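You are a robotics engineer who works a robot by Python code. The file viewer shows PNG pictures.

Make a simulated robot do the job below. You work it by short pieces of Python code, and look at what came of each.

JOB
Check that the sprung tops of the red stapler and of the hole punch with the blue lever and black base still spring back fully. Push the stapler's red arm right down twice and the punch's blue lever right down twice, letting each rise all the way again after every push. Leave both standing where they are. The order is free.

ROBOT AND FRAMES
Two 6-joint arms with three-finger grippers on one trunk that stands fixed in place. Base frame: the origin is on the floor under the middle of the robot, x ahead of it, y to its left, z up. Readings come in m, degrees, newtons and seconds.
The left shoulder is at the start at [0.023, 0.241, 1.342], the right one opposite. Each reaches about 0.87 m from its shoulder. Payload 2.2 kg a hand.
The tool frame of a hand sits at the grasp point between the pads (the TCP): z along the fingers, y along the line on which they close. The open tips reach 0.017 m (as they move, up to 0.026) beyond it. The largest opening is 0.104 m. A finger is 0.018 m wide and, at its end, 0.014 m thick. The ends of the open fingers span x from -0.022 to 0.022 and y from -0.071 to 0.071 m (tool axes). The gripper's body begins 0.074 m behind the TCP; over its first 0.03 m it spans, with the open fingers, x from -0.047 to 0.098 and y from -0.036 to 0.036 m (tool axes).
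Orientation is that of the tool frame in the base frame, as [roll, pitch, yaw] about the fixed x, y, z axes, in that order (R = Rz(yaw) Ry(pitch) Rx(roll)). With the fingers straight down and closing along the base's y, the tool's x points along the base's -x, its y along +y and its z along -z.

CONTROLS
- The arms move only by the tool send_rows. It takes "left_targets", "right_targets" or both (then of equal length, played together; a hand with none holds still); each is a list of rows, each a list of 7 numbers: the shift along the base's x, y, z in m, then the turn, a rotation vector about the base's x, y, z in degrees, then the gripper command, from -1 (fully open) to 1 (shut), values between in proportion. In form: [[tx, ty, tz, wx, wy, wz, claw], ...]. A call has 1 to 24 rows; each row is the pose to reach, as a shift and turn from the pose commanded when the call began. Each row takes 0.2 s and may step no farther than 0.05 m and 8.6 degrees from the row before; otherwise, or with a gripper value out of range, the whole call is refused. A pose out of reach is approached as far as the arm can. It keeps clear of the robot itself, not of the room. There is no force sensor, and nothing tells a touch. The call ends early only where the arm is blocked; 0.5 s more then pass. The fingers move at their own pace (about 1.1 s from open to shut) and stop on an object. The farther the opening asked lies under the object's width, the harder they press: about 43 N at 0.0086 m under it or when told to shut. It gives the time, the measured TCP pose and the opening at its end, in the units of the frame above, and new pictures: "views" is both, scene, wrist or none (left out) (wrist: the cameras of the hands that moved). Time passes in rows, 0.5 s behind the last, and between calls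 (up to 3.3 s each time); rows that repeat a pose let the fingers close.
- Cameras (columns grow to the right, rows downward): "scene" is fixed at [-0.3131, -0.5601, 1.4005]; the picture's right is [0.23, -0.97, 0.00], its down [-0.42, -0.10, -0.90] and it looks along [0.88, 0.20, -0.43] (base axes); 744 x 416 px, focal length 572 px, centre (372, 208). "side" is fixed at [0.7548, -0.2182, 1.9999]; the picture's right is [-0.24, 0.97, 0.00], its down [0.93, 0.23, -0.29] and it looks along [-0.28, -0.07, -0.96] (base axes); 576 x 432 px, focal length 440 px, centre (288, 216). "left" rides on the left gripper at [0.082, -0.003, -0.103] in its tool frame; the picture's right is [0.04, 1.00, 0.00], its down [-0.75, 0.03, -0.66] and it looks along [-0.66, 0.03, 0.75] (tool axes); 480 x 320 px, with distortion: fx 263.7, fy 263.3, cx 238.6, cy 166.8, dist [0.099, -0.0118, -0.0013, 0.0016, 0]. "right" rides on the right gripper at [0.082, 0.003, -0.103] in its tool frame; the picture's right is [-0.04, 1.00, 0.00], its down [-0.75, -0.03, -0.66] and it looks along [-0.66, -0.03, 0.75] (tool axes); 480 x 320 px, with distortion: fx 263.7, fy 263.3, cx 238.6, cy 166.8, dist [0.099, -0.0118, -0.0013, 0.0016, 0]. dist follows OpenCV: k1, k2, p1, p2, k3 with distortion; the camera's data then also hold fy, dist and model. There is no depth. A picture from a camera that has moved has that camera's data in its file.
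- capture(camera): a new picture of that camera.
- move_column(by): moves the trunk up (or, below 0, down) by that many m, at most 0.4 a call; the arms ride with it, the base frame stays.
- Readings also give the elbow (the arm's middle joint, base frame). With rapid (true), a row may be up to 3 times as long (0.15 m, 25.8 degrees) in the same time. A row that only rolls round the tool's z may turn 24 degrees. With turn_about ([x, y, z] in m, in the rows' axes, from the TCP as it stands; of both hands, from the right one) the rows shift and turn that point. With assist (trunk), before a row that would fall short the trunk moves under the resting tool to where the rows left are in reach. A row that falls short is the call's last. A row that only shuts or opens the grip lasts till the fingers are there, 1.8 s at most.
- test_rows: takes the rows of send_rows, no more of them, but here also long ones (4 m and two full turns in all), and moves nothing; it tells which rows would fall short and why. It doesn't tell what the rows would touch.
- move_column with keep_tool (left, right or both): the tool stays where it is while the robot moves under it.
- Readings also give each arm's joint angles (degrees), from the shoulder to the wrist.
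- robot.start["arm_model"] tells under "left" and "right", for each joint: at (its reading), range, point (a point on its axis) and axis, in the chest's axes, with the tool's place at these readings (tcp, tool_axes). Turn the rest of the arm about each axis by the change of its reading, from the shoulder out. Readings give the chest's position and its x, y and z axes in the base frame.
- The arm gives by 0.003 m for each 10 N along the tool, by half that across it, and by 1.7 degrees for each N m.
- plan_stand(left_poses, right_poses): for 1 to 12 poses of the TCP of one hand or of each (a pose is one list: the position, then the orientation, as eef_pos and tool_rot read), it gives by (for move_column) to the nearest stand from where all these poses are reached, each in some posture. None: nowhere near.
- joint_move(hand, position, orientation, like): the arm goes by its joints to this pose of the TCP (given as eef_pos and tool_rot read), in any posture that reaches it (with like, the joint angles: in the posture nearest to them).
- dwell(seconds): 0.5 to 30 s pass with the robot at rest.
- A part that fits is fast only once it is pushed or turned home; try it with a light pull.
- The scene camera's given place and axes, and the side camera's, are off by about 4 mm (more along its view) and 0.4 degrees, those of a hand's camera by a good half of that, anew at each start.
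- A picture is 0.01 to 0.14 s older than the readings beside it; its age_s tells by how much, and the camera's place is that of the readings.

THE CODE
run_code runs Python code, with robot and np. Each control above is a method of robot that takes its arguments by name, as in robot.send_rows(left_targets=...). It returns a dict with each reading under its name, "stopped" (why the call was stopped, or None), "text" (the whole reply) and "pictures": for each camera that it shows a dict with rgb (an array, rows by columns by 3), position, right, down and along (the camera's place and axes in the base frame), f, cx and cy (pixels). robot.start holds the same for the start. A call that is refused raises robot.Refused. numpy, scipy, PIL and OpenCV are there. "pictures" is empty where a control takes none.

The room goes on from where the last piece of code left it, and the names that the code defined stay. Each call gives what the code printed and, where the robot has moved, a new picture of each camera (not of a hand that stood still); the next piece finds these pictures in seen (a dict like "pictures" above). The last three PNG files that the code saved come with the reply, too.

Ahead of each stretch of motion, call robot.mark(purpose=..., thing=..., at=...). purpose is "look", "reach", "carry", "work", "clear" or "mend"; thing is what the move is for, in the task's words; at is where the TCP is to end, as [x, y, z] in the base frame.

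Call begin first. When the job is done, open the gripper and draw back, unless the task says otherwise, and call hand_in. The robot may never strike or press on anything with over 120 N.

Request:
begin()

```text
The code runs in /workdir/runs/start0.
t: 0.0
left_eef_pos: [0.6154, 0.2411, 1.0519]
left_tool_rot: [180.0, -0.1, 179.9]
left_gripper_width: 0.1038
left_joint angles: [53.4, 0.0, 0.0, 62.3, 0.0, -115.1, 0.0]
left_elbow: [0.3154, 0.2411, 1.1571]
right_eef_pos: [0.3963, -0.452, 1.1376]
right_tool_rot: [180.0, 0.0, -180.0]
right_gripper_width: 0.1039
right_joint angles: [-22.7, 126.4, 0.0, 110.2, 116.8, -55.8, 19.6]
right_elbow: [0.1337, -0.5201, 1.515]
trunk travel left (down, up): [-0.534, 0.208]
chest position: [0.0027, 0.0013, 1.3414]
chest axes: [[0.9999, 0.0, -0.0131], [0.0, 1.0, 0.0001], [0.0131, -0.0001, 0.9999]]
at 0 s; pictures: scene, right, left, side
```

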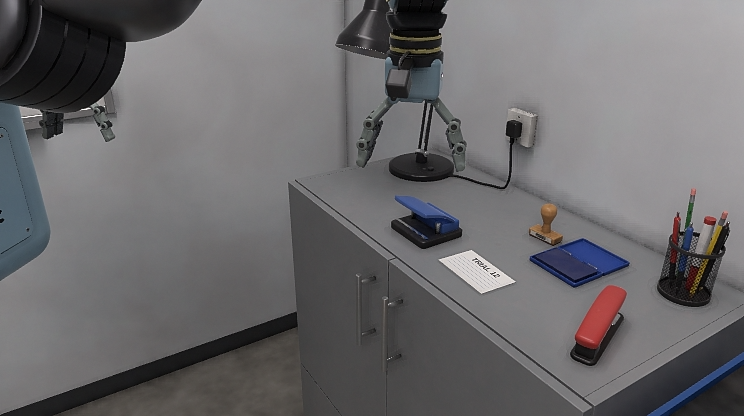

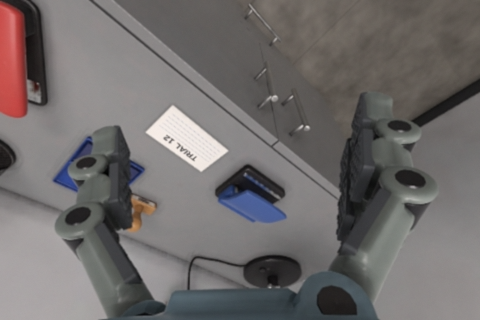

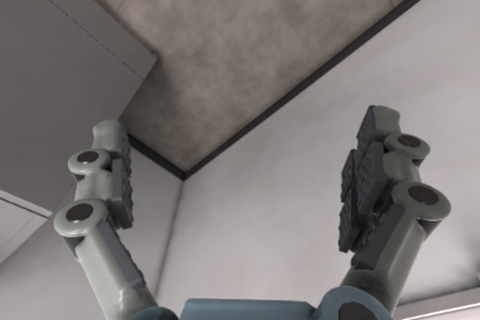

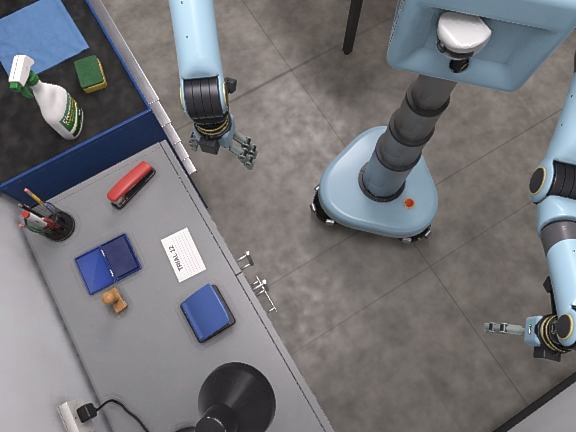

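```python
from PIL import Image
import cv2
P=robot.start['pictures']
for k,v in P.items():
    print(k,{a:(np.round(b,4).tolist() if a!='rgb' and not isinstance(b,str) else None) for a,b in v.items()})
print(robot.start.keys())
print(robot.start['arm_model'])
def crop(pic,box,s,name):
    im=Image.fromarray(pic['rgb']).crop(box)
    im=im.resize((im.width*s,im.height*s),Image.BICUBIC); im.save(name)
crop(P['scene'],(370,170,490,270),8,'a.png')
crop(P['scene'],(550,270,650,380),8,'b.png')
crop(P['side'],(90,145,250,355),5,'c.png')
```

```text
scene {'position': [-0.3131, -0.5601, 1.4005], 'right': [0.2254, -0.9743, 0.0], 'down': [-0.4196, -0.0971, -0.9025], 'along': [0.8793, 0.2034, -0.4307], 'f': 571.5, 'cx': 372.0, 'cy': 208.0, 'age_s': 0.105, 'rgb': None}
right {'position': [0.3135, -0.4502, 1.2411], 'right': [0.0398, 0.9992, 0.0003], 'down': [0.7529, -0.0302, 0.6574], 'along': [0.6569, -0.026, -0.7536], 'f': 263.7, 'cx': 238.6, 'cy': 166.8, 'fy': 263.3, 'dist': [0.099, -0.0118, -0.0013, 0.0016, 0.0], 'model': None, 'age_s': 0.087, 'rgb': None}
left {'position': [0.5322, 0.2377, 1.1562], 'right': [-0.0404, 0.9992, 0.0011], 'down': [0.7534, 0.0298, 0.6568], 'along': [0.6563, 0.0275, -0.7541], 'f': 263.7, 'cx': 238.6, 'cy': 166.8, 'fy': 263.3, 'dist': [0.099, -0.0118, -0.0013, 0.0016, 0.0], 'model': None, 'age_s': 0.077, 'rgb': None}
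side {'position': [0.7548, -0.2182, 1.9999], 'right': [-0.2356, 0.9718, 0.0], 'down': [0.9298, 0.2254, -0.2908], 'along': [-0.2826, -0.0685, -0.9568], 'f': 440.5, 'cx': 288.0, 'cy': 216.0, 'age_s': 0.101, 'rgb': None}
dict_keys(['stopped', 'text', 't', 'left_eef_pos', 'left_tool_rot', 'left_gripper_width', 'left_joint angles', 'left_elbow', 'right_eef_pos', 'right_tool_rot', 'right_gripper_width', 'right_joint angles', 'right_elbow', 'trunk travel left (down, up)', 'chest position', 'chest axes', 'pictures', 'arm_model'])
{'left': {'at': [53.44, -0.01, 0.0, 62.35, -0.03, -115.07, -0.02], 'range': [[-66.0, 170.0], [-23.0, 147.0], [0.0, 0.0], [2.0, 144.0], [-164.0, 164.0], [-115.0, 115.0], [-172.0, 172.0]], 'point': [[0.0194, 0.1704, 0.0002], [0.0194, 0.2414, 0.0002], [0.1022, 0.2413, -0.0611], [0.3133, 0.2413, -0.1796], [0.4178, 0.2412, -0.1629], [0.6117, 0.2412, -0.0691], [0.6125, 0.2412, -0.1241]], 'axis': [[0.0, -1.0, 0.0001], [0.5953, 0.0001, 0.8035], [0.0, 0.0, 0.0], [-0.0002, -1.0, 0.0002], [-0.9002, 0.0, -0.4355], [0.0, -1.0, -0.0002], [-0.0131, -0.0002, 0.9999]], 'slides': [False, False, False, False, False, False, False], 'tcp': [0.6145, 0.2413, -0.2812], 'tool_axes': [[-0.9999, 0.0003, -0.0131], [0.0003, 1.0, 0.0002], [0.0131, 0.0002, -0.9999]]}, 'right': {'at': [-22.74, 126.42, 0.0, 110.22, 116.84, -55.81, 19.64], 'range': [[-66.0, 170.0], [-23.0, 147.0], [0.0, 0.0], [2.0, 144.0], [-164.0, 164.0], [-115.0, 115.0], [-172.0, 172.0]], 'point': [[0.0194, -0.17, 0.0003], [0.0194, -0.241, 0.0003], [0.043, -0.3239, 0.0567], [0.1262, -0.5172, 0.1765], [0.2221, -0.512, 0.1321], [0.3915, -0.4521, 0.0133], [0.3922, -0.4521, -0.0417]], 'axis': [[0.0, -1.0, 0.0001], [-0.9224, 0.0, 0.3862], [0.0, 0.0, 0.0], [0.3108, 0.5937, 0.7422], [0.7863, 0.2781, -0.5517], [0.3361, -0.9418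, 0.0044], [0.0131, 0.0, -0.9999]], 'slides': [False, False, False, False, False, False, False], 'tcp': [0.3943, -0.4521, -0.1989], 'tool_axes': [[-0.9999, 0.0, -0.0131], [0.0, 1.0, 0.0], [0.0131, 0.0, -0.9999]]}}
at 0 s; pictures: a.png, b.png, c.png
```

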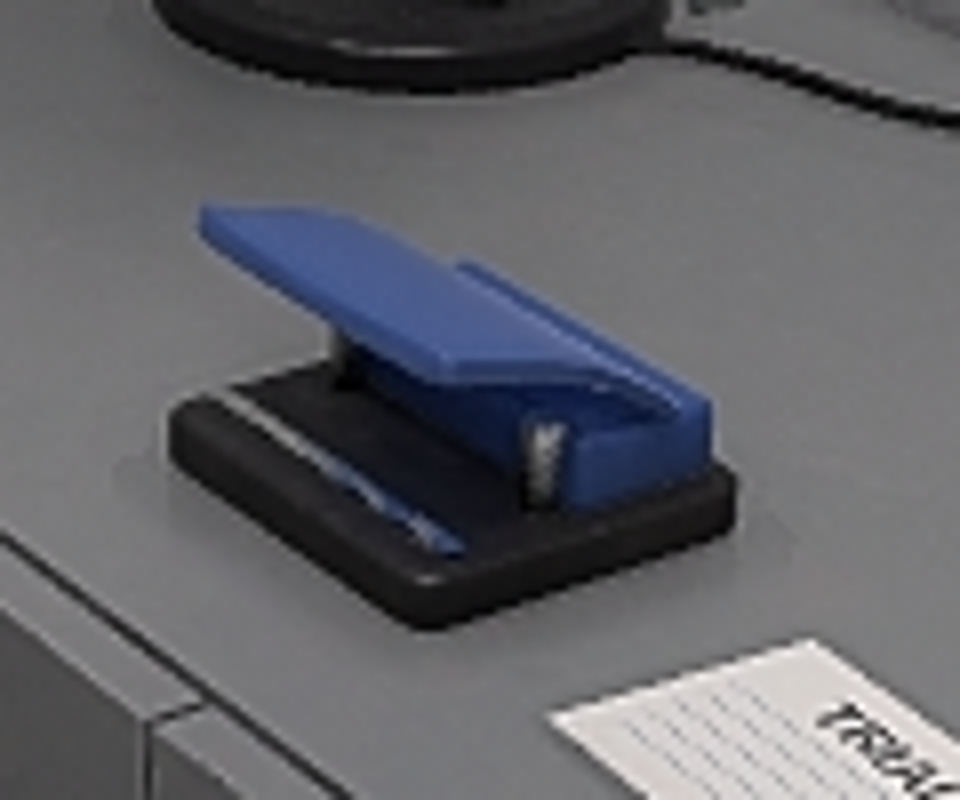

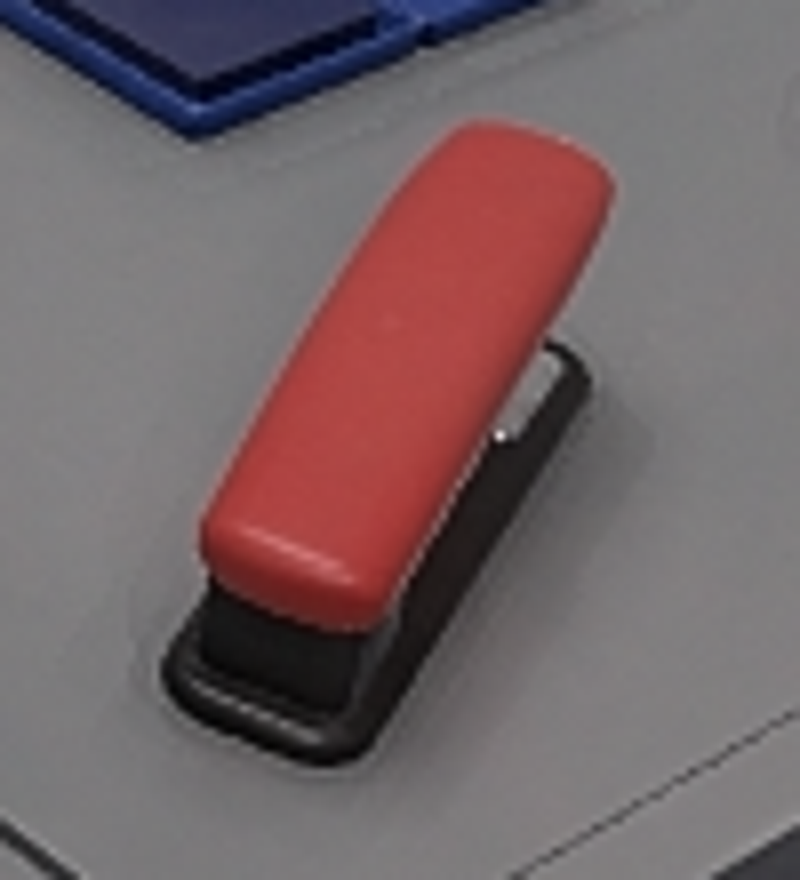

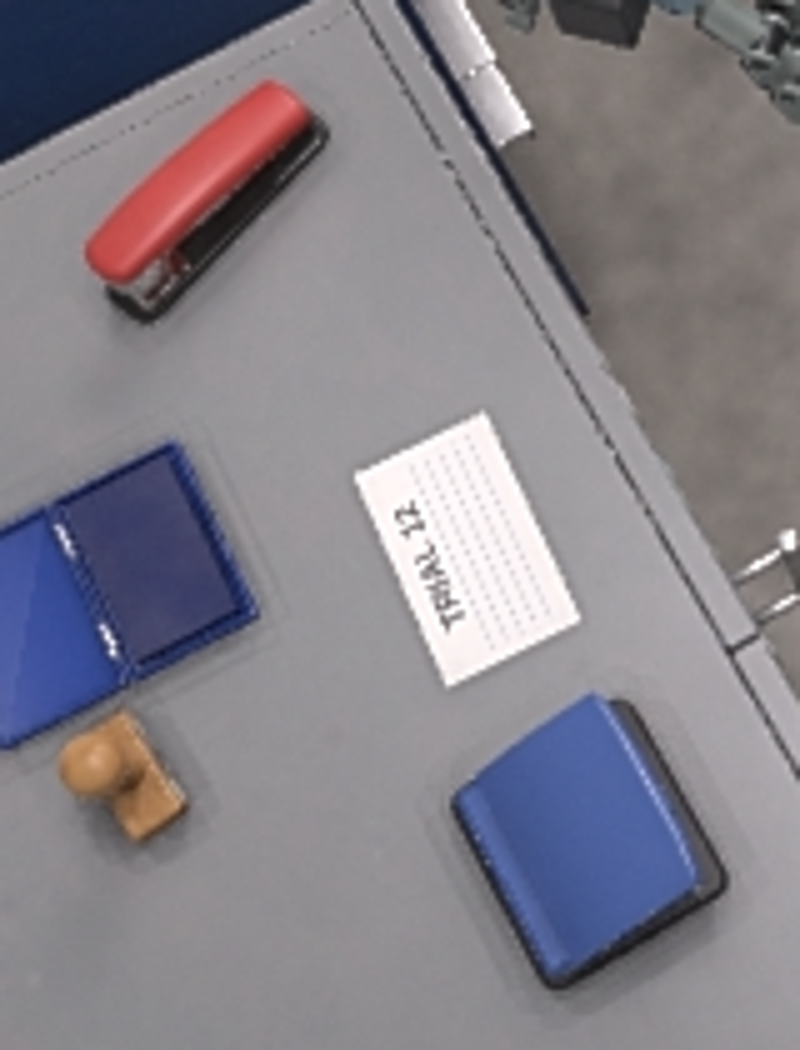

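```python
def ray(pic,u,v):
    if pic.get('dist') is not None:
        K=np.array([[pic['f'],0,pic['cx']],[0,pic['fy'],pic['cy']],[0,0,1]])
        x,y=cv2.undistortPoints(np.array([[[u,v]]],float),K,np.array(pic['dist'],float))[0,0]
    else:
        x=(u-pic['cx'])/pic['f'];y=(v-pic['cy'])/pic['f']
    d=np.array(pic['right'])*x+np.array(pic['down'])*y+np.array(pic['along'])
    return np.array(pic['position']),d/np.linalg.norm(d)
def proj(pic,p):
    q=np.array(p)-np.array(pic['position'])
    c=np.array([q@np.array(pic[k]) for k in('right','down','along')])
    if pic.get('dist') is not None:
        K=np.array([[pic['f'],0,pic['cx']],[0,pic['fy'],pic['cy']],[0,0,1]])
        return cv2.projectPoints(c[None],np.zeros(3),np.zeros(3),K,np.array(pic['dist'],float))[0][0,0]
    return np.array([pic['cx']+pic['f']*c[0]/c[2],pic['cy']+pic['f']*c[1]/c[2]])
def tri(*obs):
    A=np.zeros((3,3));b=np.zeros(3);R=[]
    for pic,u,v in obs:
        o,d=ray(pic,u,v);M=np.eye(3)-np.outer(d,d);A+=M;b+=M@o;R.append((o,M))
    p=np.linalg.solve(A,b)
    return p.round(4),[round(float(np.linalg.norm(M@(p-o))),4) for o,M in R]
def onz(pic,u,v,z):
    o,d=ray(pic,u,v);return (o+d*(z-o[2])/d[2]).round(4)
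crop(P['right'],(135,95,295,235),6,'a.png')
crop(P['right'],(0,0,80,130),8,'b.png')
crop(P['scene'],(430,240,530,300),8,'c.png')
```

```text
at 0 s; pictures: a.png, b.png, c.png
```

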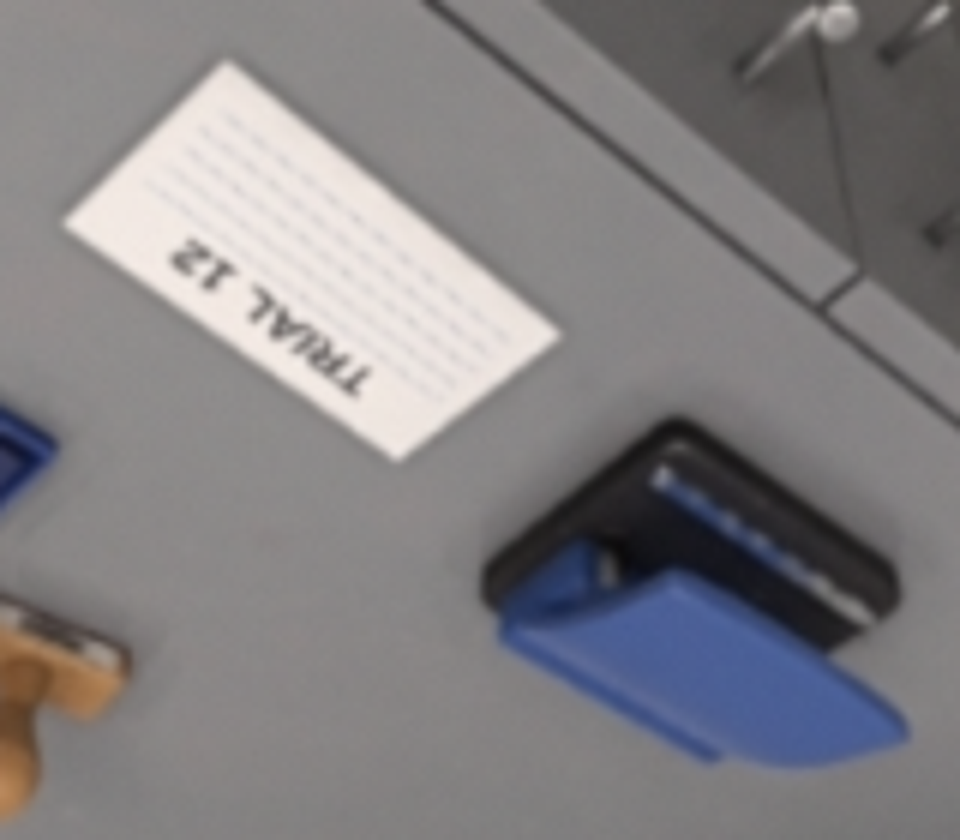

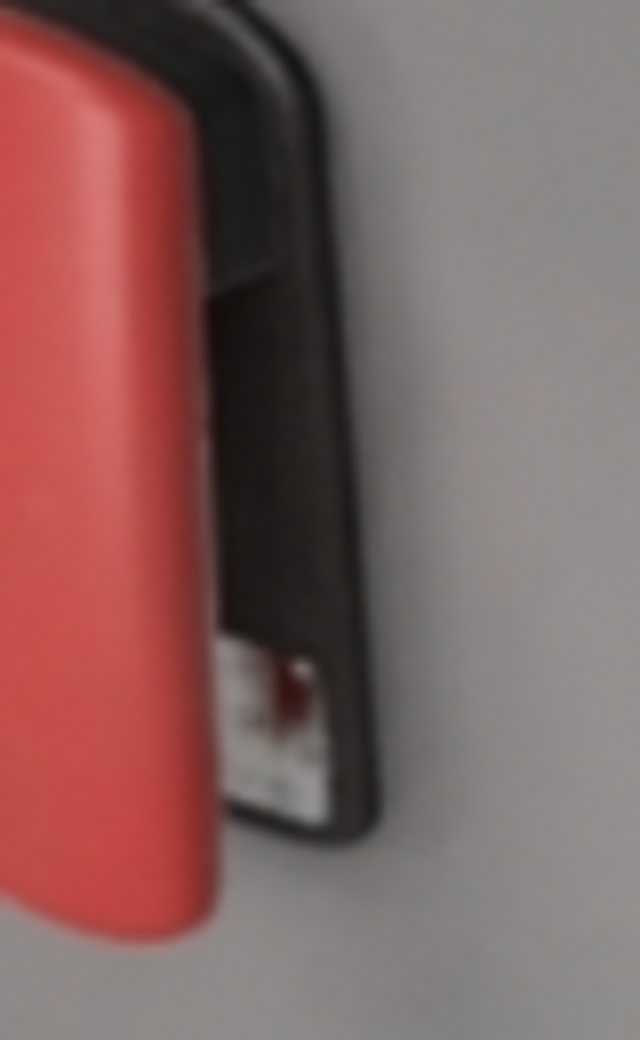

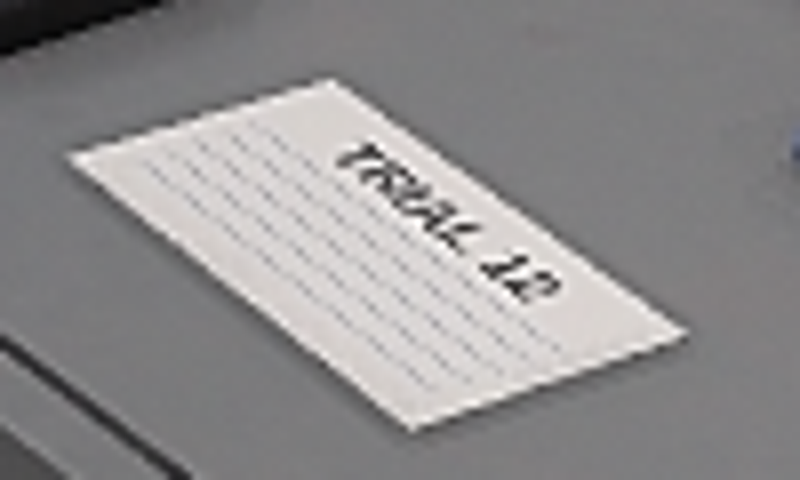

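```python
S,D,Rr=P['scene'],P['side'],P['right']
sc=lambda X,Y:(S,430+X/8,240+Y/8)
sa=lambda X,Y:(S,370+X/8,170+Y/8)
sb=lambda X,Y:(S,550+X/8,270+Y/8)
dd=lambda X,Y:(D,90+X/5,145+Y/5)
ra=lambda X,Y:(Rr,135+X/6,95+Y/6)
rb=lambda X,Y:(Rr,X/8,Y/8)
card=[(sc(331,75),dd(449,688),ra(398,463)),(sc(691,333),dd(354,473),ra(62,223)),(sc(413,432),dd(485,410),ra(227,58)),(sc(65,157),dd(581,620),ra(564,335))]
for c in card:
    print(tri(*c),tri(c[0],c[1])[0],tri(c[0],c[2])[0],tri(c[1],c[2])[0])
print('door',tri(sa(203,706),dd(730,653),ra(820,310)))
print('lever near corner',tri(sa(447,366),dd(594,694),ra(675,580)))
print('lever far corner',tri(sa(203,208),dd(697,888),ra(909,738)))
print('housing back near',tri(sa(712,402),dd(453,803),ra(500,635)))
print('housing back far',tri(sa(465,260),dd(556,982),ra(715,764)))
print('base front near top',tri(sa(425,582),dd(622,703),ra(678,445)))
print('base front far top',tri(sa(172,410),dd(722,880),ra(895,605)))
```

```text
(array([ 0.6583, -0.5325,  0.8579]), [0.0019, 0.0026, 0.0044]) [ 0.6588 -0.5303  0.8576] [ 0.6522 -0.5332  0.863 ] [ 0.6587 -0.5338  0.8567]
(array([ 0.5611, -0.6158,  0.8592]), [0.0011, 0.0021, 0.0031]) [ 0.5614 -0.6144  0.8581] [ 0.5593 -0.6163  0.8611] [ 0.5612 -0.6162  0.8596]
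(array([ 0.5116, -0.5591,  0.8577]), [0.0011, 0.0023, 0.0033]) [ 0.5114 -0.5576  0.8568] [ 0.5116 -0.5602  0.8581] [ 0.5116 -0.5592  0.8591]
(array([ 0.6083, -0.4755,  0.8567]), [0.0024, 0.0016, 0.004]) [ 0.6083 -0.4735  0.8565] [ 0.6056 -0.4764  0.8593] [ 0.6087 -0.4769  0.8559]
door (array([ 0.6064, -0.3961,  0.8502]), [0.0033, 0.0017, 0.005])
lever near corner (array([ 0.65  , -0.444 ,  0.9229]), [0.0027, 0.0015, 0.0041])
lever far corner (array([ 0.7274, -0.3703,  0.9218]), [0.0026, 0.0018, 0.0042])
housing back near (array([ 0.7141, -0.5031,  0.8875]), [0.0036, 0.0013, 0.0044])
housing back far (array([ 0.7852, -0.4304,  0.8871]), [0.0025, 0.0025, 0.0047])
base front near top (array([ 0.646 , -0.4411,  0.8672]), [0.0022, 0.0023, 0.0044])
base front far top (array([ 0.7197, -0.3666,  0.8691]), [0.0041, 0.0019, 0.0059])
at 0 s; pictures: none, as the robot has not moved
```

```python
print('anvil near-left corner',tri(dd(185,268),rb(305,668)))
print('base front-left bottom', onz(*dd(150,322),0.857), onz(*rb(365,835),0.866))
print('base rear-left', onz(*dd(330,135),0.857), onz(*sb(170,700),0.857), onz(*rb(315,70),0.857))
print('base rear-right', onz(*sb(345,765),0.857),'front right',onz(*sb(592,395),0.857), onz(*dd(108,295),0.866))
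print('arm front mid',tri(sb(545,140),dd(97,262)))
print('arm front left',tri(sb(470,122),dd(112,281),rb(180,935)))
print('arm rear mid',tri(sb(295,560),dd(287,97)))
print('arm rear left',tri(sb(208,525),dd(305,118),rb(130,105)))
print('lamp base',tri((S,421,164),(Rr,272,271)))
print('cup',tri((S,684,292),(D,58,226)))
crop(S,(320,0,490,190),5,'a.png')
crop(D,(160,340,300,432),6,'b.png')
crop(D,(98,152,168,217),14,'c.png')
for x,y,z in [(0.50,-0.77,0.95),(0.70,-0.42,0.92)]:
    print(robot.plan_stand(right_poses=[[x,y,z,180,0,180],[x,y,z+0.08,180,0,180]]))
```

```text
anvil near-left corner (array([ 0.4736, -0.7401,  0.8645]), [0.0023, 0.0023])
base front-left bottom [ 0.5068 -0.7492  0.857 ] [ 0.5045 -0.7486  0.866 ]
base rear-left [ 0.3792 -0.6891  0.857 ] [ 0.3782 -0.6919  0.857 ] [ 0.3847 -0.695   0.857 ]
base rear-right [ 0.3673 -0.7203  0.857 ] front right [ 0.4905 -0.7797  0.857 ] [ 0.4996 -0.7724  0.866 ]
arm front mid (array([ 0.494 , -0.7621,  0.9115]), [0.0, 0.0])
arm front left (array([ 0.5008, -0.7513,  0.91  ]), [0.0017, 0.001, 0.0016])
arm rear mid (array([ 0.3751, -0.7059,  0.8926]), [0.0014, 0.0014])
arm rear left (array([ 0.3829, -0.694 ,  0.8931]), [0.0008, 0.0035, 0.004])
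lamp base (array([ 0.9307, -0.3921,  0.9188]), [0.0023, 0.0023])
cup (array([ 0.5911, -0.8913,  0.86  ]), [0.002, 0.002])
{'stopped': None, 'text': 'by: None', 'by': None, 'pictures': {}}
{'stopped': None, 'text': 'by: None', 'by': None, 'pictures': {}}
at 0 s; pictures: scene, side, a.png, b.png, c.png
```

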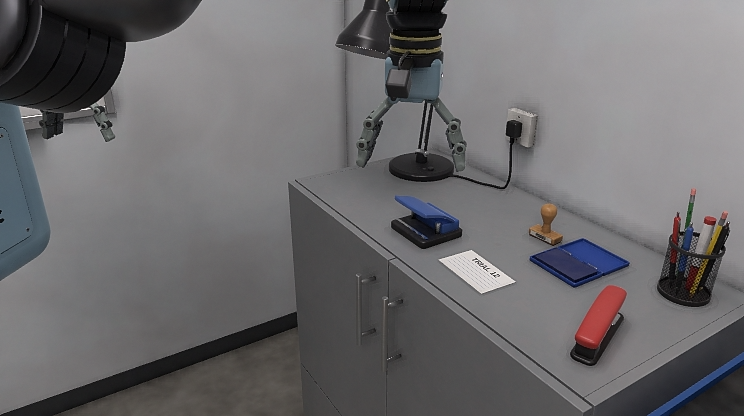

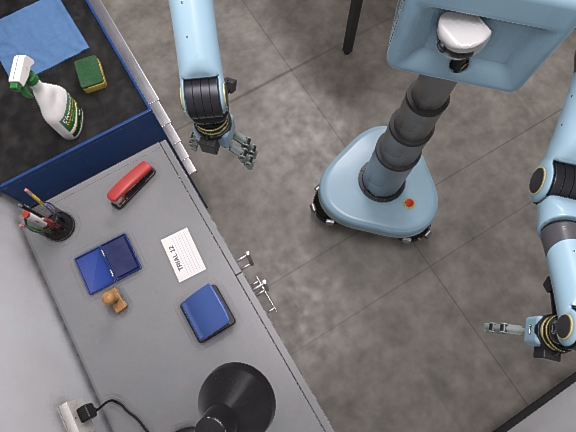

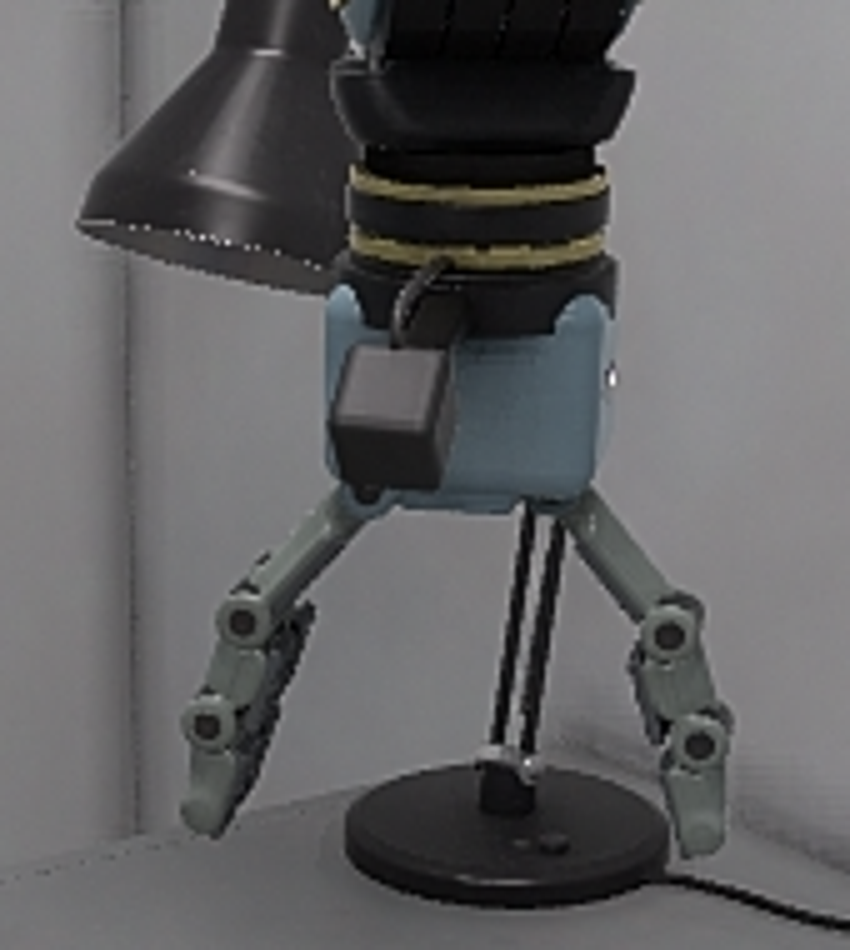

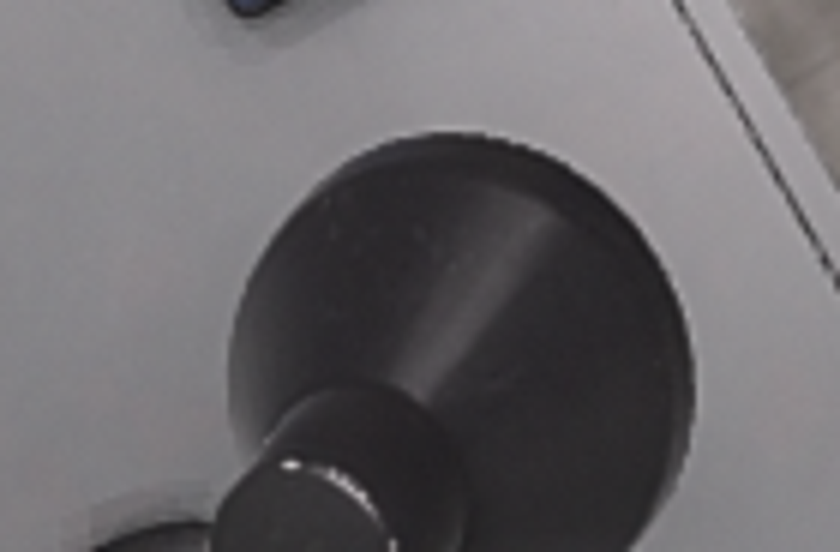

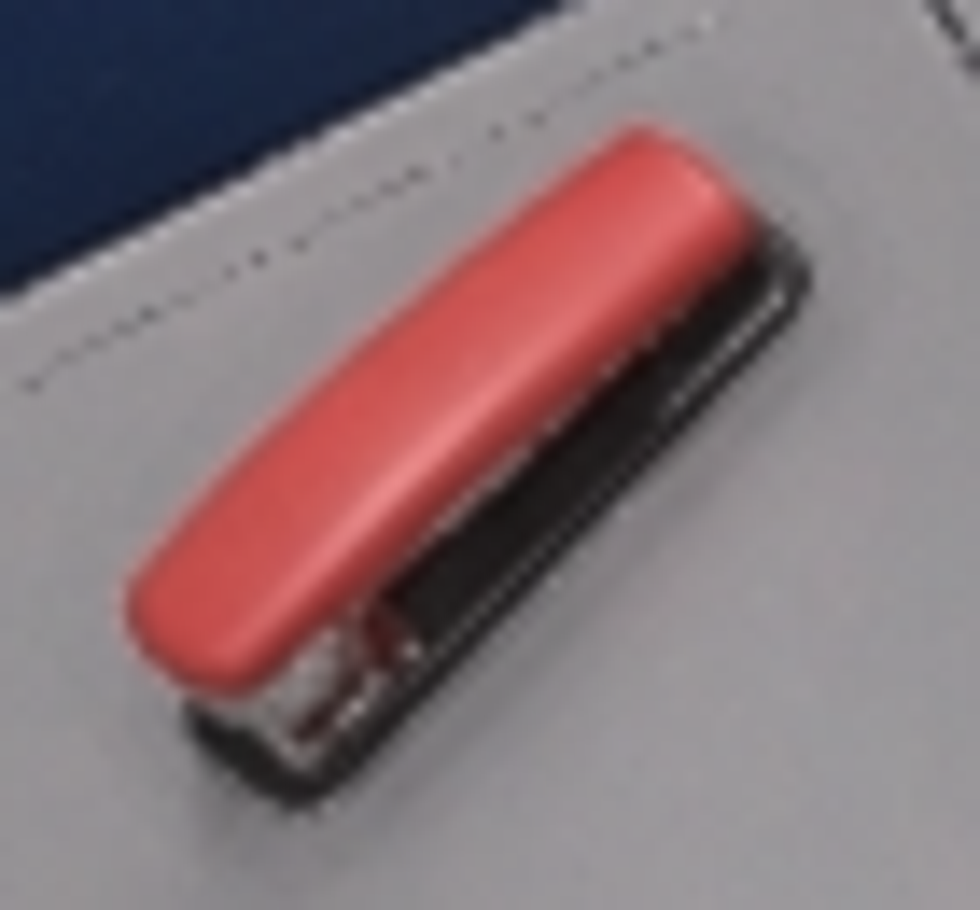

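```python
from scipy.spatial.transform import Rotation as Ro, Slerp
print('shade',tri((S,372,44),(D,236,403)))
def ori(a,t,roll=0):
    # lean t deg toward azimuth a; camera on robot side when roll=0
    return Ro.from_euler('z',a,degrees=True)*Ro.from_euler('y',-t,degrees=True)*Ro.from_euler('z',roll,degrees=True)*Ro.from_euler('xyz',[180,0,180],degrees=True)
print(ori(-30,28).as_matrix().round(2))
p0=np.array(robot.start['right_eef_pos']);R0=Ro.from_euler('xyz',robot.start['right_tool_rot'],degrees=True)
def row(p,R,g,pc,Rc):
    return list(np.array(p)-pc)+list((R*Rc.inv()).as_rotvec(degrees=True))+[g]
for a,t in [(-30,15),(-30,20),(-30,25),(-30,30),(-30,35)]:
    R=ori(a,t);z=R.as_matrix()[:,2]
    e=R.as_euler('xyz',degrees=True).tolist()
    tips=[[0.478,-0.755,0.96],[0.481,-0.756,0.875],[0.70,-0.42,0.96],[0.695,-0.415,0.87]]
    tcps=[np.array(q)-0.025*z-0.018*R.as_matrix()[:,0] for q in tips]
    print(a,t,robot.plan_stand(right_poses=[q.tolist()+e for q in tcps])['text'])
    print(robot.test_rows(right_targets=[row(q,R,1,p0,R0) for q in [tcps[0],tcps[1],tcps[0],tcps[2],tcps[3]]])['text'])
```

```text
shade (array([ 0.8593, -0.2859,  1.1987]), [0.0029, 0.0029])
[[-0.76  0.5   0.41]
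 [ 0.44  0.87 -0.23]
 [-0.47  0.   -0.88]]
-30 15 by: None
right hand would fall short: row 1, 2, 3, 4, 5 (row 1: joint 1 at its end (1 is at the shoulder); short by 0.062 m and 6.0 degrees; the last pose is in reach with the trunk moved by -0.1 m; with assist the robot looks for a place from which the rows are in reach)
-30 20 by: -0.3
right hand would fall short: row 1, 2, 3, 4, 5 (row 1: joint 1 at its end (1 is at the shoulder); short by 0.042 m and 4.0 degrees; the last pose is in reach with the trunk moved by -0.05 m; with assist the robot looks for a place from which the rows are in reach)
-30 25 by: -0.3
right hand would fall short: row 1, 2, 3, 4, 5 (row 1: joint 1, 4 at its end (1 is at the shoulder); short by 0.026 m and 3.0 degrees; another posture of the arm reaches the last pose; with assist the robot looks for a place from which the rows are in reach)
-30 30 by: -0.3
right hand would fall short: row 1, 2, 3, 4, 5 (row 1: joint 1, 4 at its end (1 is at the shoulder); short by 0.014 m and 1.0 degrees; another posture of the arm reaches the last pose; with assist the robot looks for a place from which the rows are in reach)
-30 35 by: -0.2
right hand would fall short: row 1, 2, 3, 4, 5 (row 1: joint 1, 4 at its end (1 is at the shoulder); short by 0.01 m and 1.0 degrees; another posture of the arm reaches the last pose; with assist the robot looks for a place from which the rows are in reach)
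at 0 s; pictures: scene, side
```

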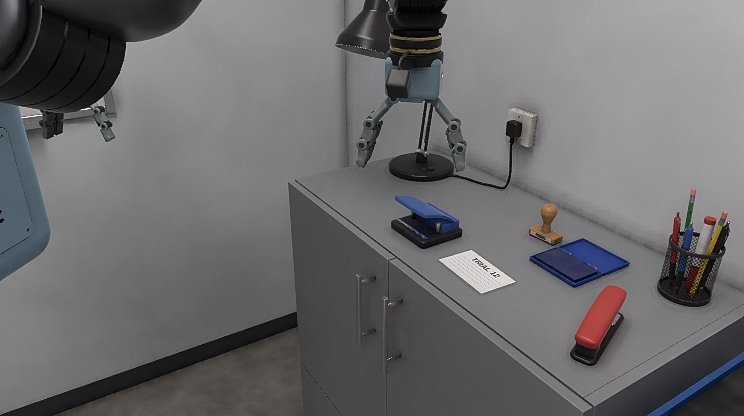

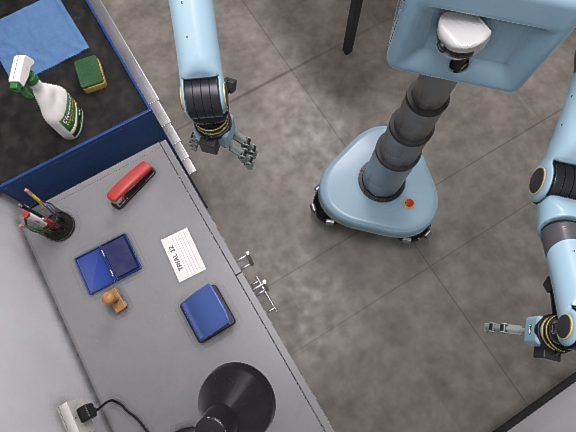

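```python
from scipy.optimize import least_squares
AM=robot.start['arm_model']['right']
at=np.array(AM['at']);rng=np.array(AM['range']);J=[0,1,3,4,5,6]
def fk(q,cp=None,cA=None):
    cp=np.array(robot.start['chest position']) if cp is None else cp
    cA=np.array(robot.start['chest axes']).T if cA is None else cA
    Rm=np.eye(3);t=np.zeros(3);pts={}
    for i in J:
        ax=np.array(AM['axis'][i]);ax=ax/np.linalg.norm(ax);pt=np.array(AM['point'][i])
        pts[i]=cp+cA@(Rm@pt+t)
        Ri=Ro.from_rotvec(ax*np.radians(q[i]-at[i])).as_matrix()
        t=t+Rm@(pt-Ri@pt);Rm=Rm@Ri
    return cp+cA@(Rm@np.array(AM['tcp'])+t), cA@Rm@np.array(AM['tool_axes']).T,pts
print(fk(at)[:2])
def ik(p,R,q0,dz=0):
    cp=np.array(robot.start['chest position'])+[0,0,dz]
    def f(x):
        q=np.zeros(7);q[J]=x;a,b,_=fk(q,cp)
        return np.r_[a-p,0.2*(Ro.from_matrix(b)*R.inv()).as_rotvec()]
    r=least_squares(f,np.array(q0)[J]);q=np.zeros(7);q[J]=r.x
    return q,np.linalg.norm(r.fun),fk(q,cp)[2][3]
tips=[[0.478,-0.755,0.96],[0.481,-0.756,0.875],[0.70,-0.42,0.96],[0.695,-0.415,0.87]]
for dz in [0,-0.1,-0.2]:
  for a,t in [(-30,25),(-30,32)]:
    R=ori(a,t);M=R.as_matrix()
    for tp in tips:
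        p=np.array(tp)-0.025*M[:,2]-0.018*M[:,0]
        o=[]
        for q0 in [at,np.array([40,40,0,50,50,-60,0])]:
            q,e,el=ik(p,R,q0,dz);o.append((q[J].round(0).tolist(),round(e,3),el.round(2).tolist()))
        print(dz,a,t,tp,*o)
```

```text
(array([ 0.39435498, -0.45078011,  1.13730935]), array([[-9.99971620e-01,  0.00000000e+00,  6.96718239e-19],
       [ 1.31000000e-06,  1.00000000e+00,  9.99900000e-05],
       [ 6.96718239e-19,  1.00000000e-04, -9.99971620e-01]]))
0 -30 25 [0.478, -0.755, 0.96] ([33.0, 55.0, 47.0, 46.0, -68.0, -4.0], np.float64(0.0), [0.15, -0.52, 1.19]) ([33.0, 55.0, 47.0, 46.0, -68.0, -4.0], np.float64(0.0), [0.15, -0.52, 1.19])
0 -30 25 [0.481, -0.756, 0.875] ([42.0, 47.0, 24.0, 41.0, -54.0, -16.0], np.float64(0.0), [0.2, -0.49, 1.19]) ([42.0, 47.0, 24.0, 41.0, -54.0, -16.0], np.float64(0.0), [0.2, -0.49, 1.19])
0 -30 25 [0.7, -0.42, 0.96] ([-84.0, 167.0, 40.0, 164.0, -32.0, 28.0], np.float64(0.0), [0.36, -0.32, 1.34]) ([56.0, 13.0, 40.0, -1.0, -73.0, 21.0], np.float64(0.0), [0.31, -0.32, 1.18])
0 -30 25 [0.695, -0.415, 0.87] ([-107.0, 168.0, 11.0, 173.0, -39.0, 24.0], np.float64(0.0), [0.33, -0.31, 1.21]) ([63.0, 12.0, 11.0, -4.0, -50.0, 23.0], np.float64(0.0), [0.33, -0.31, 1.21])
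0 -30 32 [0.478, -0.755, 0.96] ([21.0, 58.0, 57.0, 52.0, -59.0, 3.0], np.float64(0.0), [0.11, -0.53, 1.18]) ([21.0, 58.0, 57.0, 52.0, -59.0, 3.0], np.float64(0.0), [0.11, -0.53, 1.18])
0 -30 32 [0.481, -0.756, 0.875] ([27.0, 50.0, 41.0, 48.0, -49.0, -8.0], np.float64(0.0), [0.15, -0.5, 1.16]) ([27.0, 50.0, 41.0, 48.0, -49.0, -8.0], np.float64(0.0), [0.15, -0.5, 1.16])
0 -30 32 [0.7, -0.42, 0.96] ([-80.0, 167.0, 52.0, 145.0, -19.0, 47.0], np.float64(0.0), [0.36, -0.32, 1.37]) ([49.0, 13.0, 52.0, -3.0, -71.0, 23.0], np.float64(0.0), [0.29, -0.32, 1.14])
0 -30 32 [0.695, -0.415, 0.87] ([-95.0, 169.0, 37.0, 151.0, -18.0, 45.0], np.float64(0.0), [0.35, -0.31, 1.28]) ([48.0, 11.0, 37.0, -6.0, -56.0, 26.0], np.float64(0.0), [0.29, -0.31, 1.14])
-0.1 -30 25 [0.478, -0.755, 0.96] ([37.0, 60.0, 56.0, 47.0, -80.0, -0.0], np.float64(0.0), [0.15, -0.54, 1.12]) ([37.0, 60.0, 56.0, 47.0, -80.0, -0.0], np.float64(0.0), [0.15, -0.54, 1.12])
-0.1 -30 25 [0.481, -0.756, 0.875] ([34.0, 55.0, 48.0, 45.0, -70.0, -4.0], np.float64(0.0), [0.16, -0.52, 1.09]) ([34.0, 55.0, 48.0, 45.0, -70.0, -4.0], np.float64(0.0), [0.16, -0.52, 1.09])
-0.1 -30 25 [0.7, -0.42, 0.96] ([-70.0, 166.0, 50.0, 161.0, -36.0, 29.0], np.float64(0.0), [0.35, -0.32, 1.32]) ([60.0, 14.0, 50.0, -1.0, -87.0, 19.0], np.float64(0.0), [0.32, -0.32, 1.1])
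-0.1 -30 25 [0.695, -0.415, 0.87] ([-81.0, 167.0, 45.0, 162.0, -30.0, 30.0], np.float64(0.0), [0.36, -0.32, 1.26]) ([55.0, 13.0, 45.0, -1.0, -76.0, 21.0], np.float64(0.0), [0.31, -0.32, 1.07])
-0.1 -30 32 [0.478, -0.755, 0.96] ([23.0, 66.0, 65.0, 55.0, -69.0, 7.0], np.float64(0.0), [0.1, -0.55, 1.12]) ([23.0, 66.0, 65.0, 55.0, -69.0, 7.0], np.float64(0.0), [0.1, -0.55, 1.12])
-0.1 -30 32 [0.481, -0.756, 0.875] ([22.0, 59.0, 58.0, 52.0, -61.0, 3.0], np.float64(0.0), [0.11, -0.53, 1.09]) ([22.0, 59.0, 58.0, 52.0, -61.0, 3.0], np.float64(0.0), [0.11, -0.53, 1.09])
-0.1 -30 32 [0.7, -0.42, 0.96] ([-66.0, 166.0, 61.0, 145.0, -24.0, 45.0], np.float64(0.0), [0.34, -0.32, 1.34]) ([54.0, 14.0, 61.0, -3.0, -85.0, 21.0], np.float64(0.0), [0.31, -0.32, 1.07])
-0.1 -30 32 [0.695, -0.415, 0.87] ([-77.0, 167.0, 56.0, 141.0, -18.0, 51.0], np.float64(0.0), [0.36, -0.32, 1.28]) ([48.0, 13.0, 56.0, -3.0, -74.0, 23.0], np.float64(0.0), [0.29, -0.32, 1.04])
-0.2 -30 25 [0.478, -0.755, 0.96] ([51.0, 61.0, 56.0, 40.0, -93.0, -3.0], np.float64(0.0), [0.17, -0.54, 1.06]) ([51.0, 61.0, 56.0, 40.0, -93.0, -3.0], np.float64(0.0), [0.17, -0.54, 1.06])
-0.2 -30 25 [0.481, -0.756, 0.875] ([40.0, 60.0, 55.0, 45.0, -82.0, -1.0], np.float64(0.0), [0.15, -0.54, 1.03]) ([40.0, 60.0, 55.0, 45.0, -82.0, -1.0], np.float64(0.0), [0.15, -0.54, 1.03])
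-0.2 -30 25 [0.7, -0.42, 0.96] ([-60.0, 166.0, 51.0, 161.0, -45.0, 27.0], np.float64(0.0), [0.33, -0.32, 1.28]) ([70.0, 14.0, 51.0, -2.0, -96.0, 17.0], np.float64(0.0), [0.34, -0.32, 1.05])
-0.2 -30 25 [0.695, -0.415, 0.87] ([-68.0, 166.0, 54.0, 159.0, -35.0, 31.0], np.float64(0.0), [0.34, -0.32, 1.24]) ([60.0, 14.0, 54.0, -1.0, -90.0, 19.0], np.float64(0.0), [0.32, -0.32, 1.0])
-0.2 -30 32 [0.478, -0.755, 0.96] ([37.0, 68.0, 67.0, 52.0, -83.0, 6.0], np.float64(0.0), [0.12, -0.56, 1.05]) ([37.0, 68.0, 67.0, 52.0, -83.0, 6.0], np.float64(0.0), [0.12, -0.56, 1.05])
-0.2 -30 32 [0.481, -0.756, 0.875] ([26.0, 66.0, 65.0, 54.0, -72.0, 7.0], np.float64(0.0), [0.11, -0.55, 1.03]) ([26.0, 66.0, 65.0, 54.0, -72.0, 7.0], np.float64(0.0), [0.11, -0.55, 1.03])
-0.2 -30 32 [0.7, -0.42, 0.96] ([-56.0, 166.0, 62.0, 149.0, -33.0, 38.0], np.float64(0.0), [0.32, -0.32, 1.3]) ([63.0, 14.0, 62.0, -4.0, -95.0, 18.0], np.float64(0.0), [0.33, -0.32, 1.01])
-0.2 -30 32 [0.695, -0.415, 0.87] ([-64.0, 166.0, 64.0, 143.0, -24.0, 47.0], np.float64(0.0), [0.34, -0.32, 1.26]) ([53.0, 14.0, 64.0, -3.0, -87.0, 21.0], np.float64(0.0), [0.31, -0.32, 0.96])
at 0 s; pictures: none, as the robot has not moved
```

```python
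for a,t in [(-30,30),(-35,30),(-30,33)]:
    R=ori(a,t);M=R.as_matrix();e=R.as_euler('xyz',degrees=True).tolist()
    for tp in [[0.478,-0.755,1.0]]+tips:
        p=np.array(tp)-0.025*M[:,2]-0.018*M[:,0]
        print(a,t,tp,robot.plan_stand(right_poses=[p.tolist()+e])['by'],ik(p,R,[40,40,0,50,50,-60,0])[0][J].round(0))
R=ori(-30,30);M=R.as_matrix()
p=np.array([0.47,-0.75,1.01])-0.025*M[:,2]-0.018*M[:,0]
q1,_,_=ik(p,R,[40,40,0,50,50,-60,0]);print(p,q1)
for s in np.linspace(0,1,9):
    a,b,pts=fk(at+(q1-at)*s);print(round(s,2),a.round(3),b[:,2].round(2),pts[3].round(2))
print('spray',onz(D,20,68,1.0),onz(D,70,125,0.75),'cup top',tri((S,694,190),(D,26,189)))
```

```text
-30 30 [0.478, -0.755, 1.0] -0.1 [ 24.  61.  59.  52. -66.   3.]
-30 30 [0.478, -0.755, 0.96] -0.2 [ 24.  57.  55.  50. -62.   1.]
-30 30 [0.481, -0.756, 0.875] -0.3 [ 30.  49.  37.  47. -51. -10.]
-30 30 [0.7, -0.42, 0.96] -0.2 [ 51.  13.  49.  -3. -72.  22.]
-30 30 [0.695, -0.415, 0.87] -0.3 [ 51.  11.  33.  -5. -56.  25.]
-35 30 [0.478, -0.755, 1.0] -0.1 [ 24.  60.  60.  48. -67.  10.]
-35 30 [0.478, -0.755, 0.96] -0.2 [ 24.  57.  56.  46. -63.   8.]
-35 30 [0.481, -0.756, 0.875] -0.3 [ 30.  49.  39.  42. -52.  -1.]
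-35 30 [0.7, -0.42, 0.96] -0.3 [ 52.  12.  48.  -6. -72.  28.]
-35 30 [0.695, -0.415, 0.87] -0.3 [ 52.  11.  31.  -9. -56.  31.]
-30 33 [0.478, -0.755, 1.0] -0.1 [ 19.  63.  63.  54. -62.   7.]
-30 33 [0.478, -0.755, 0.96] -0.2 [ 19.  59.  58.  52. -58.   4.]
-30 33 [0.481, -0.756, 0.875] -0.2 [ 25.  50.  42.  49. -48.  -7.]
-30 33 [0.7, -0.42, 0.96] -0.3 [ 48.  13.  54.  -4. -71.  23.]
-30 33 [0.695, -0.415, 0.87] -0.3 [ 47.  11.  39.  -6. -56.  26.]
[ 0.47267468 -0.75154423  1.04065064] [ 20.05537707  63.47214307   0.          63.27349505  54.77086502
 -66.26465124   6.65934925]
0.0 [ 0.394 -0.451  1.137] [ 0.  0. -1.] [ 0.13 -0.52  1.52]
0.12 [ 0.427 -0.504  1.158] [ 0.16 -0.03 -0.99] [ 0.1  -0.54  1.49]
0.25 [ 0.449 -0.56   1.174] [ 0.29 -0.07 -0.95] [ 0.08 -0.56  1.45]
0.38 [ 0.46  -0.615  1.181] [ 0.39 -0.12 -0.92] [ 0.06 -0.57  1.41]
0.5 [ 0.463 -0.665  1.176] [ 0.45 -0.17 -0.88] [ 0.05 -0.58  1.37]
0.62 [ 0.463 -0.707  1.158] [ 0.48 -0.21 -0.85] [ 0.05 -0.58  1.33]
0.75 [ 0.462 -0.737  1.128] [ 0.48 -0.24 -0.84] [ 0.06 -0.58  1.28]
0.88 [ 0.465 -0.753  1.087] [ 0.47 -0.26 -0.85] [ 0.08 -0.56  1.24]
1.0 [ 0.473 -0.752  1.041] [ 0.43 -0.25 -0.87] [ 0.1  -0.55  1.21]
spray [ 0.2291 -1.0742  1.    ] [ 0.2557 -1.0489  0.75  ] cup top (array([ 0.5578, -0.8624,  1.0635]), [0.0117, 0.0117])
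at 0 s; pictures: scene, side
```

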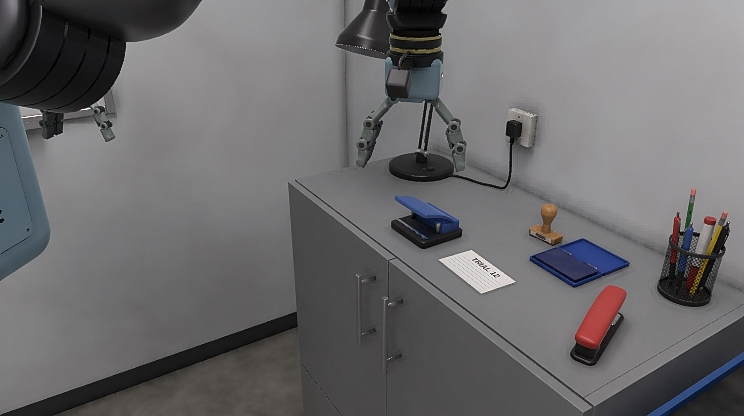

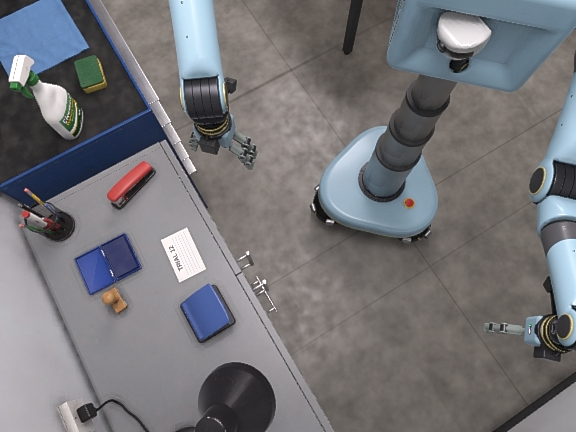

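```python
R=ori(-28,30);M=R.as_matrix()
p=np.array([0.472,-0.752,0.995])-0.025*M[:,2]-0.018*M[:,0]
q1,_,_=ik(p,R,[40,40,0,50,50,-60,0])
robot.mark(purpose='reach',thing="the stapler's red arm",at=p.tolist())
r=robot.joint_move(hand='right',position=p.tolist(),orientation=R.as_euler('xyz',degrees=True).tolist(),like=q1.tolist())
print(p,R.as_euler('xyz',degrees=True));print(r['text'])
pc=p.copy();Rc=R
tp=lambda t:np.array(t)-0.025*M[:,2]-0.018*M[:,0]
print(robot.test_rows(right_targets=[row(tp(q),R,1,pc,Rc) for q in [tips[0],tips[1],tips[0],tips[2],tips[3]]])['text'])
```

```text
[ 0.47472695 -0.75344994  1.02565064] [180.  30. 152.]
t: 3.0
left_eef_pos: [0.6153, 0.241, 1.0519]
left_tool_rot: [180.0, -0.2, 179.9]
left_gripper_width: 0.1038
left_joint angles: [53.4, 0.0, 0.0, 62.3, 0.0, -115.1, 0.0]
left_elbow: [0.3154, 0.2411, 1.1571]
right_eef_pos: [0.4748, -0.7538, 1.0255]
right_tool_rot: [179.8, 30.3, 151.8]
right_gripper_width: 0.1039
right_joint angles: [19.7, 62.4, 0.0, 61.4, 55.5, -64.1, 3.3]
right_elbow: [0.1037, -0.5424, 1.202]
trunk travel left (down, up): [-0.534, 0.208]
chest position: [0.0026, 0.0012, 1.3415]
chest axes: [[0.9999, 0.0, -0.013], [0.0, 1.0, 0.0002], [0.013, -0.0002, 0.9999]]
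every row is in reach
at 3 s; pictures: scene, right, side
```

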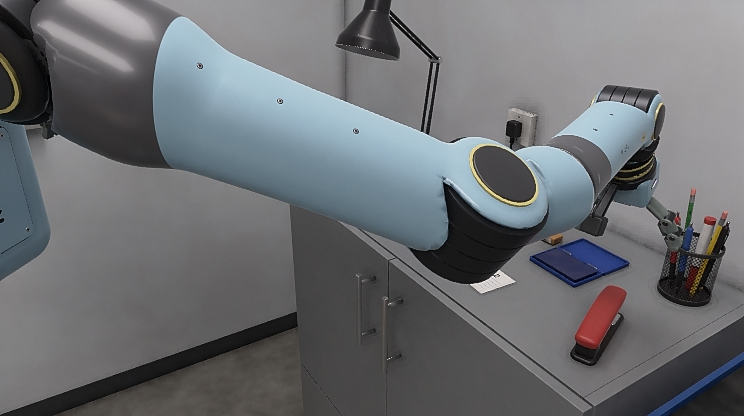

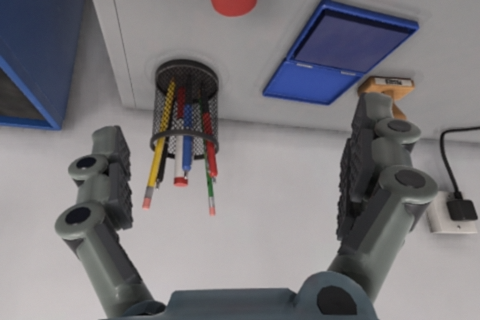

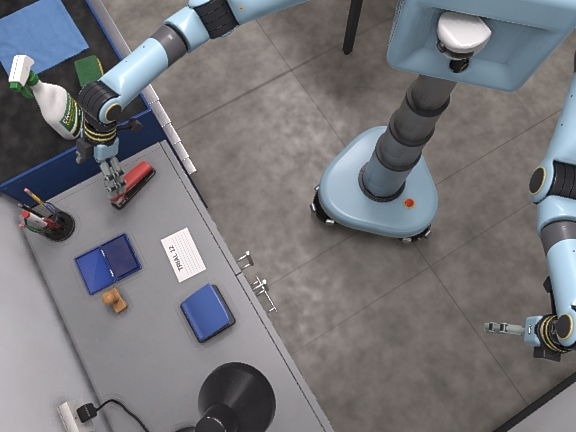

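```python
H1=seen['right']
print(tri((H1,234,16),sb(548,135),dd(95,263)))
for z in [0.905,0.91,0.915]:
    print(z,onz(H1,234,16,z),onz(H1,211,1,z),onz(H1,257,1,z))
crop(H1,(190,0,280,50),8,'a.png')
```

```text
(array([ 0.4941, -0.7644,  0.9119]), [0.0033, 0.002, 0.0016])
0.905 [ 0.4985 -0.7708  0.905 ] [ 0.4807 -0.7783  0.905 ] [ 0.4969 -0.7514  0.905 ]
0.91 [ 0.4946 -0.7685  0.91  ] [ 0.4773 -0.7758  0.91  ] [ 0.4931 -0.7497  0.91  ]
0.915 [ 0.4907 -0.7662  0.915 ] [ 0.4739 -0.7733  0.915 ] [ 0.4892 -0.748   0.915 ]
at 3 s; pictures: a.png
```

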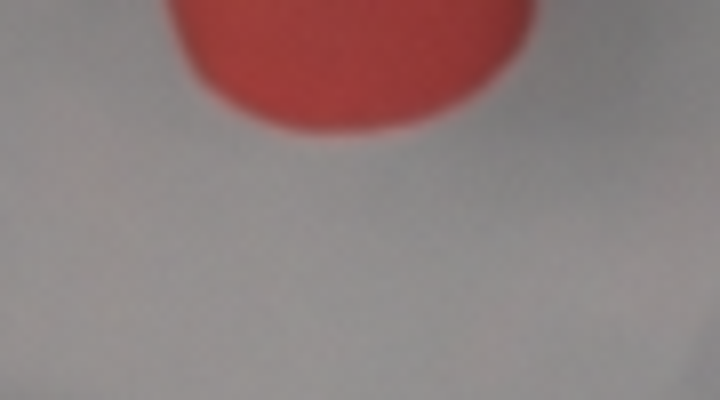

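```python
OFF=np.array([0.018,0.005,0.025])   # lowest fingertip in tool frame (estimate)
tcp=lambda t:np.array(t)-M@OFF
def go(tiplist,g=1,views=None,Rl=None):
    global pc,Rc
    gs=g if isinstance(g,(list,np.ndarray)) else [g]*len(tiplist)
    rows=[row(tcp(t),R,float(k),pc,Rc) for t,k in zip(tiplist,gs)]
    kw={} if views is None else {'views':views}
    r=robot.send_rows(right_targets=rows,**kw)
    pc=tcp(tiplist[-1]);Rc=R
    pm=np.array(r['right_eef_pos']);Rm=Ro.from_euler('xyz',r['right_tool_rot'],degrees=True)
    d=pm-pc;dt=M.T@d
    print('t',r['t'],'stop',r['stopped'],'cmd tip',np.round(tiplist[-1],4),'meas tip',(pm+Rm.as_matrix()@OFF).round(4),'dev',d.round(4),'tool',dt.round(4),'rot',(Rm*R.inv()).as_rotvec(degrees=True).round(1),'w',r['right_gripper_width'])
    return r
def line(a,b,n,ease=True):
    s=np.arange(1,n+1)/n
    if ease: s=0.5*s+0.5*(3*s**2-2*s**3)
    return [np.array(a)+(np.array(b)-np.array(a))*k for k in s]
cur=pc+M@OFF
hov=np.array([0.473,-0.7555,0.938])
robot.mark(purpose='reach',thing="the stapler's red arm",at=tcp(hov).tolist())
r=go(line(cur,hov,6),1)
```

```text
t 4.7 stop None cmd tip [ 0.473  -0.7555  0.938 ] meas tip [ 0.4739 -0.7548  0.9385] dev [0.0009 0.0007 0.0004] tool [-0.0007  0.001  -0.0001] rot [ 0.1 -0.  -0. ] w 0.0003
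at 5 s; pictures: scene, right, side
```

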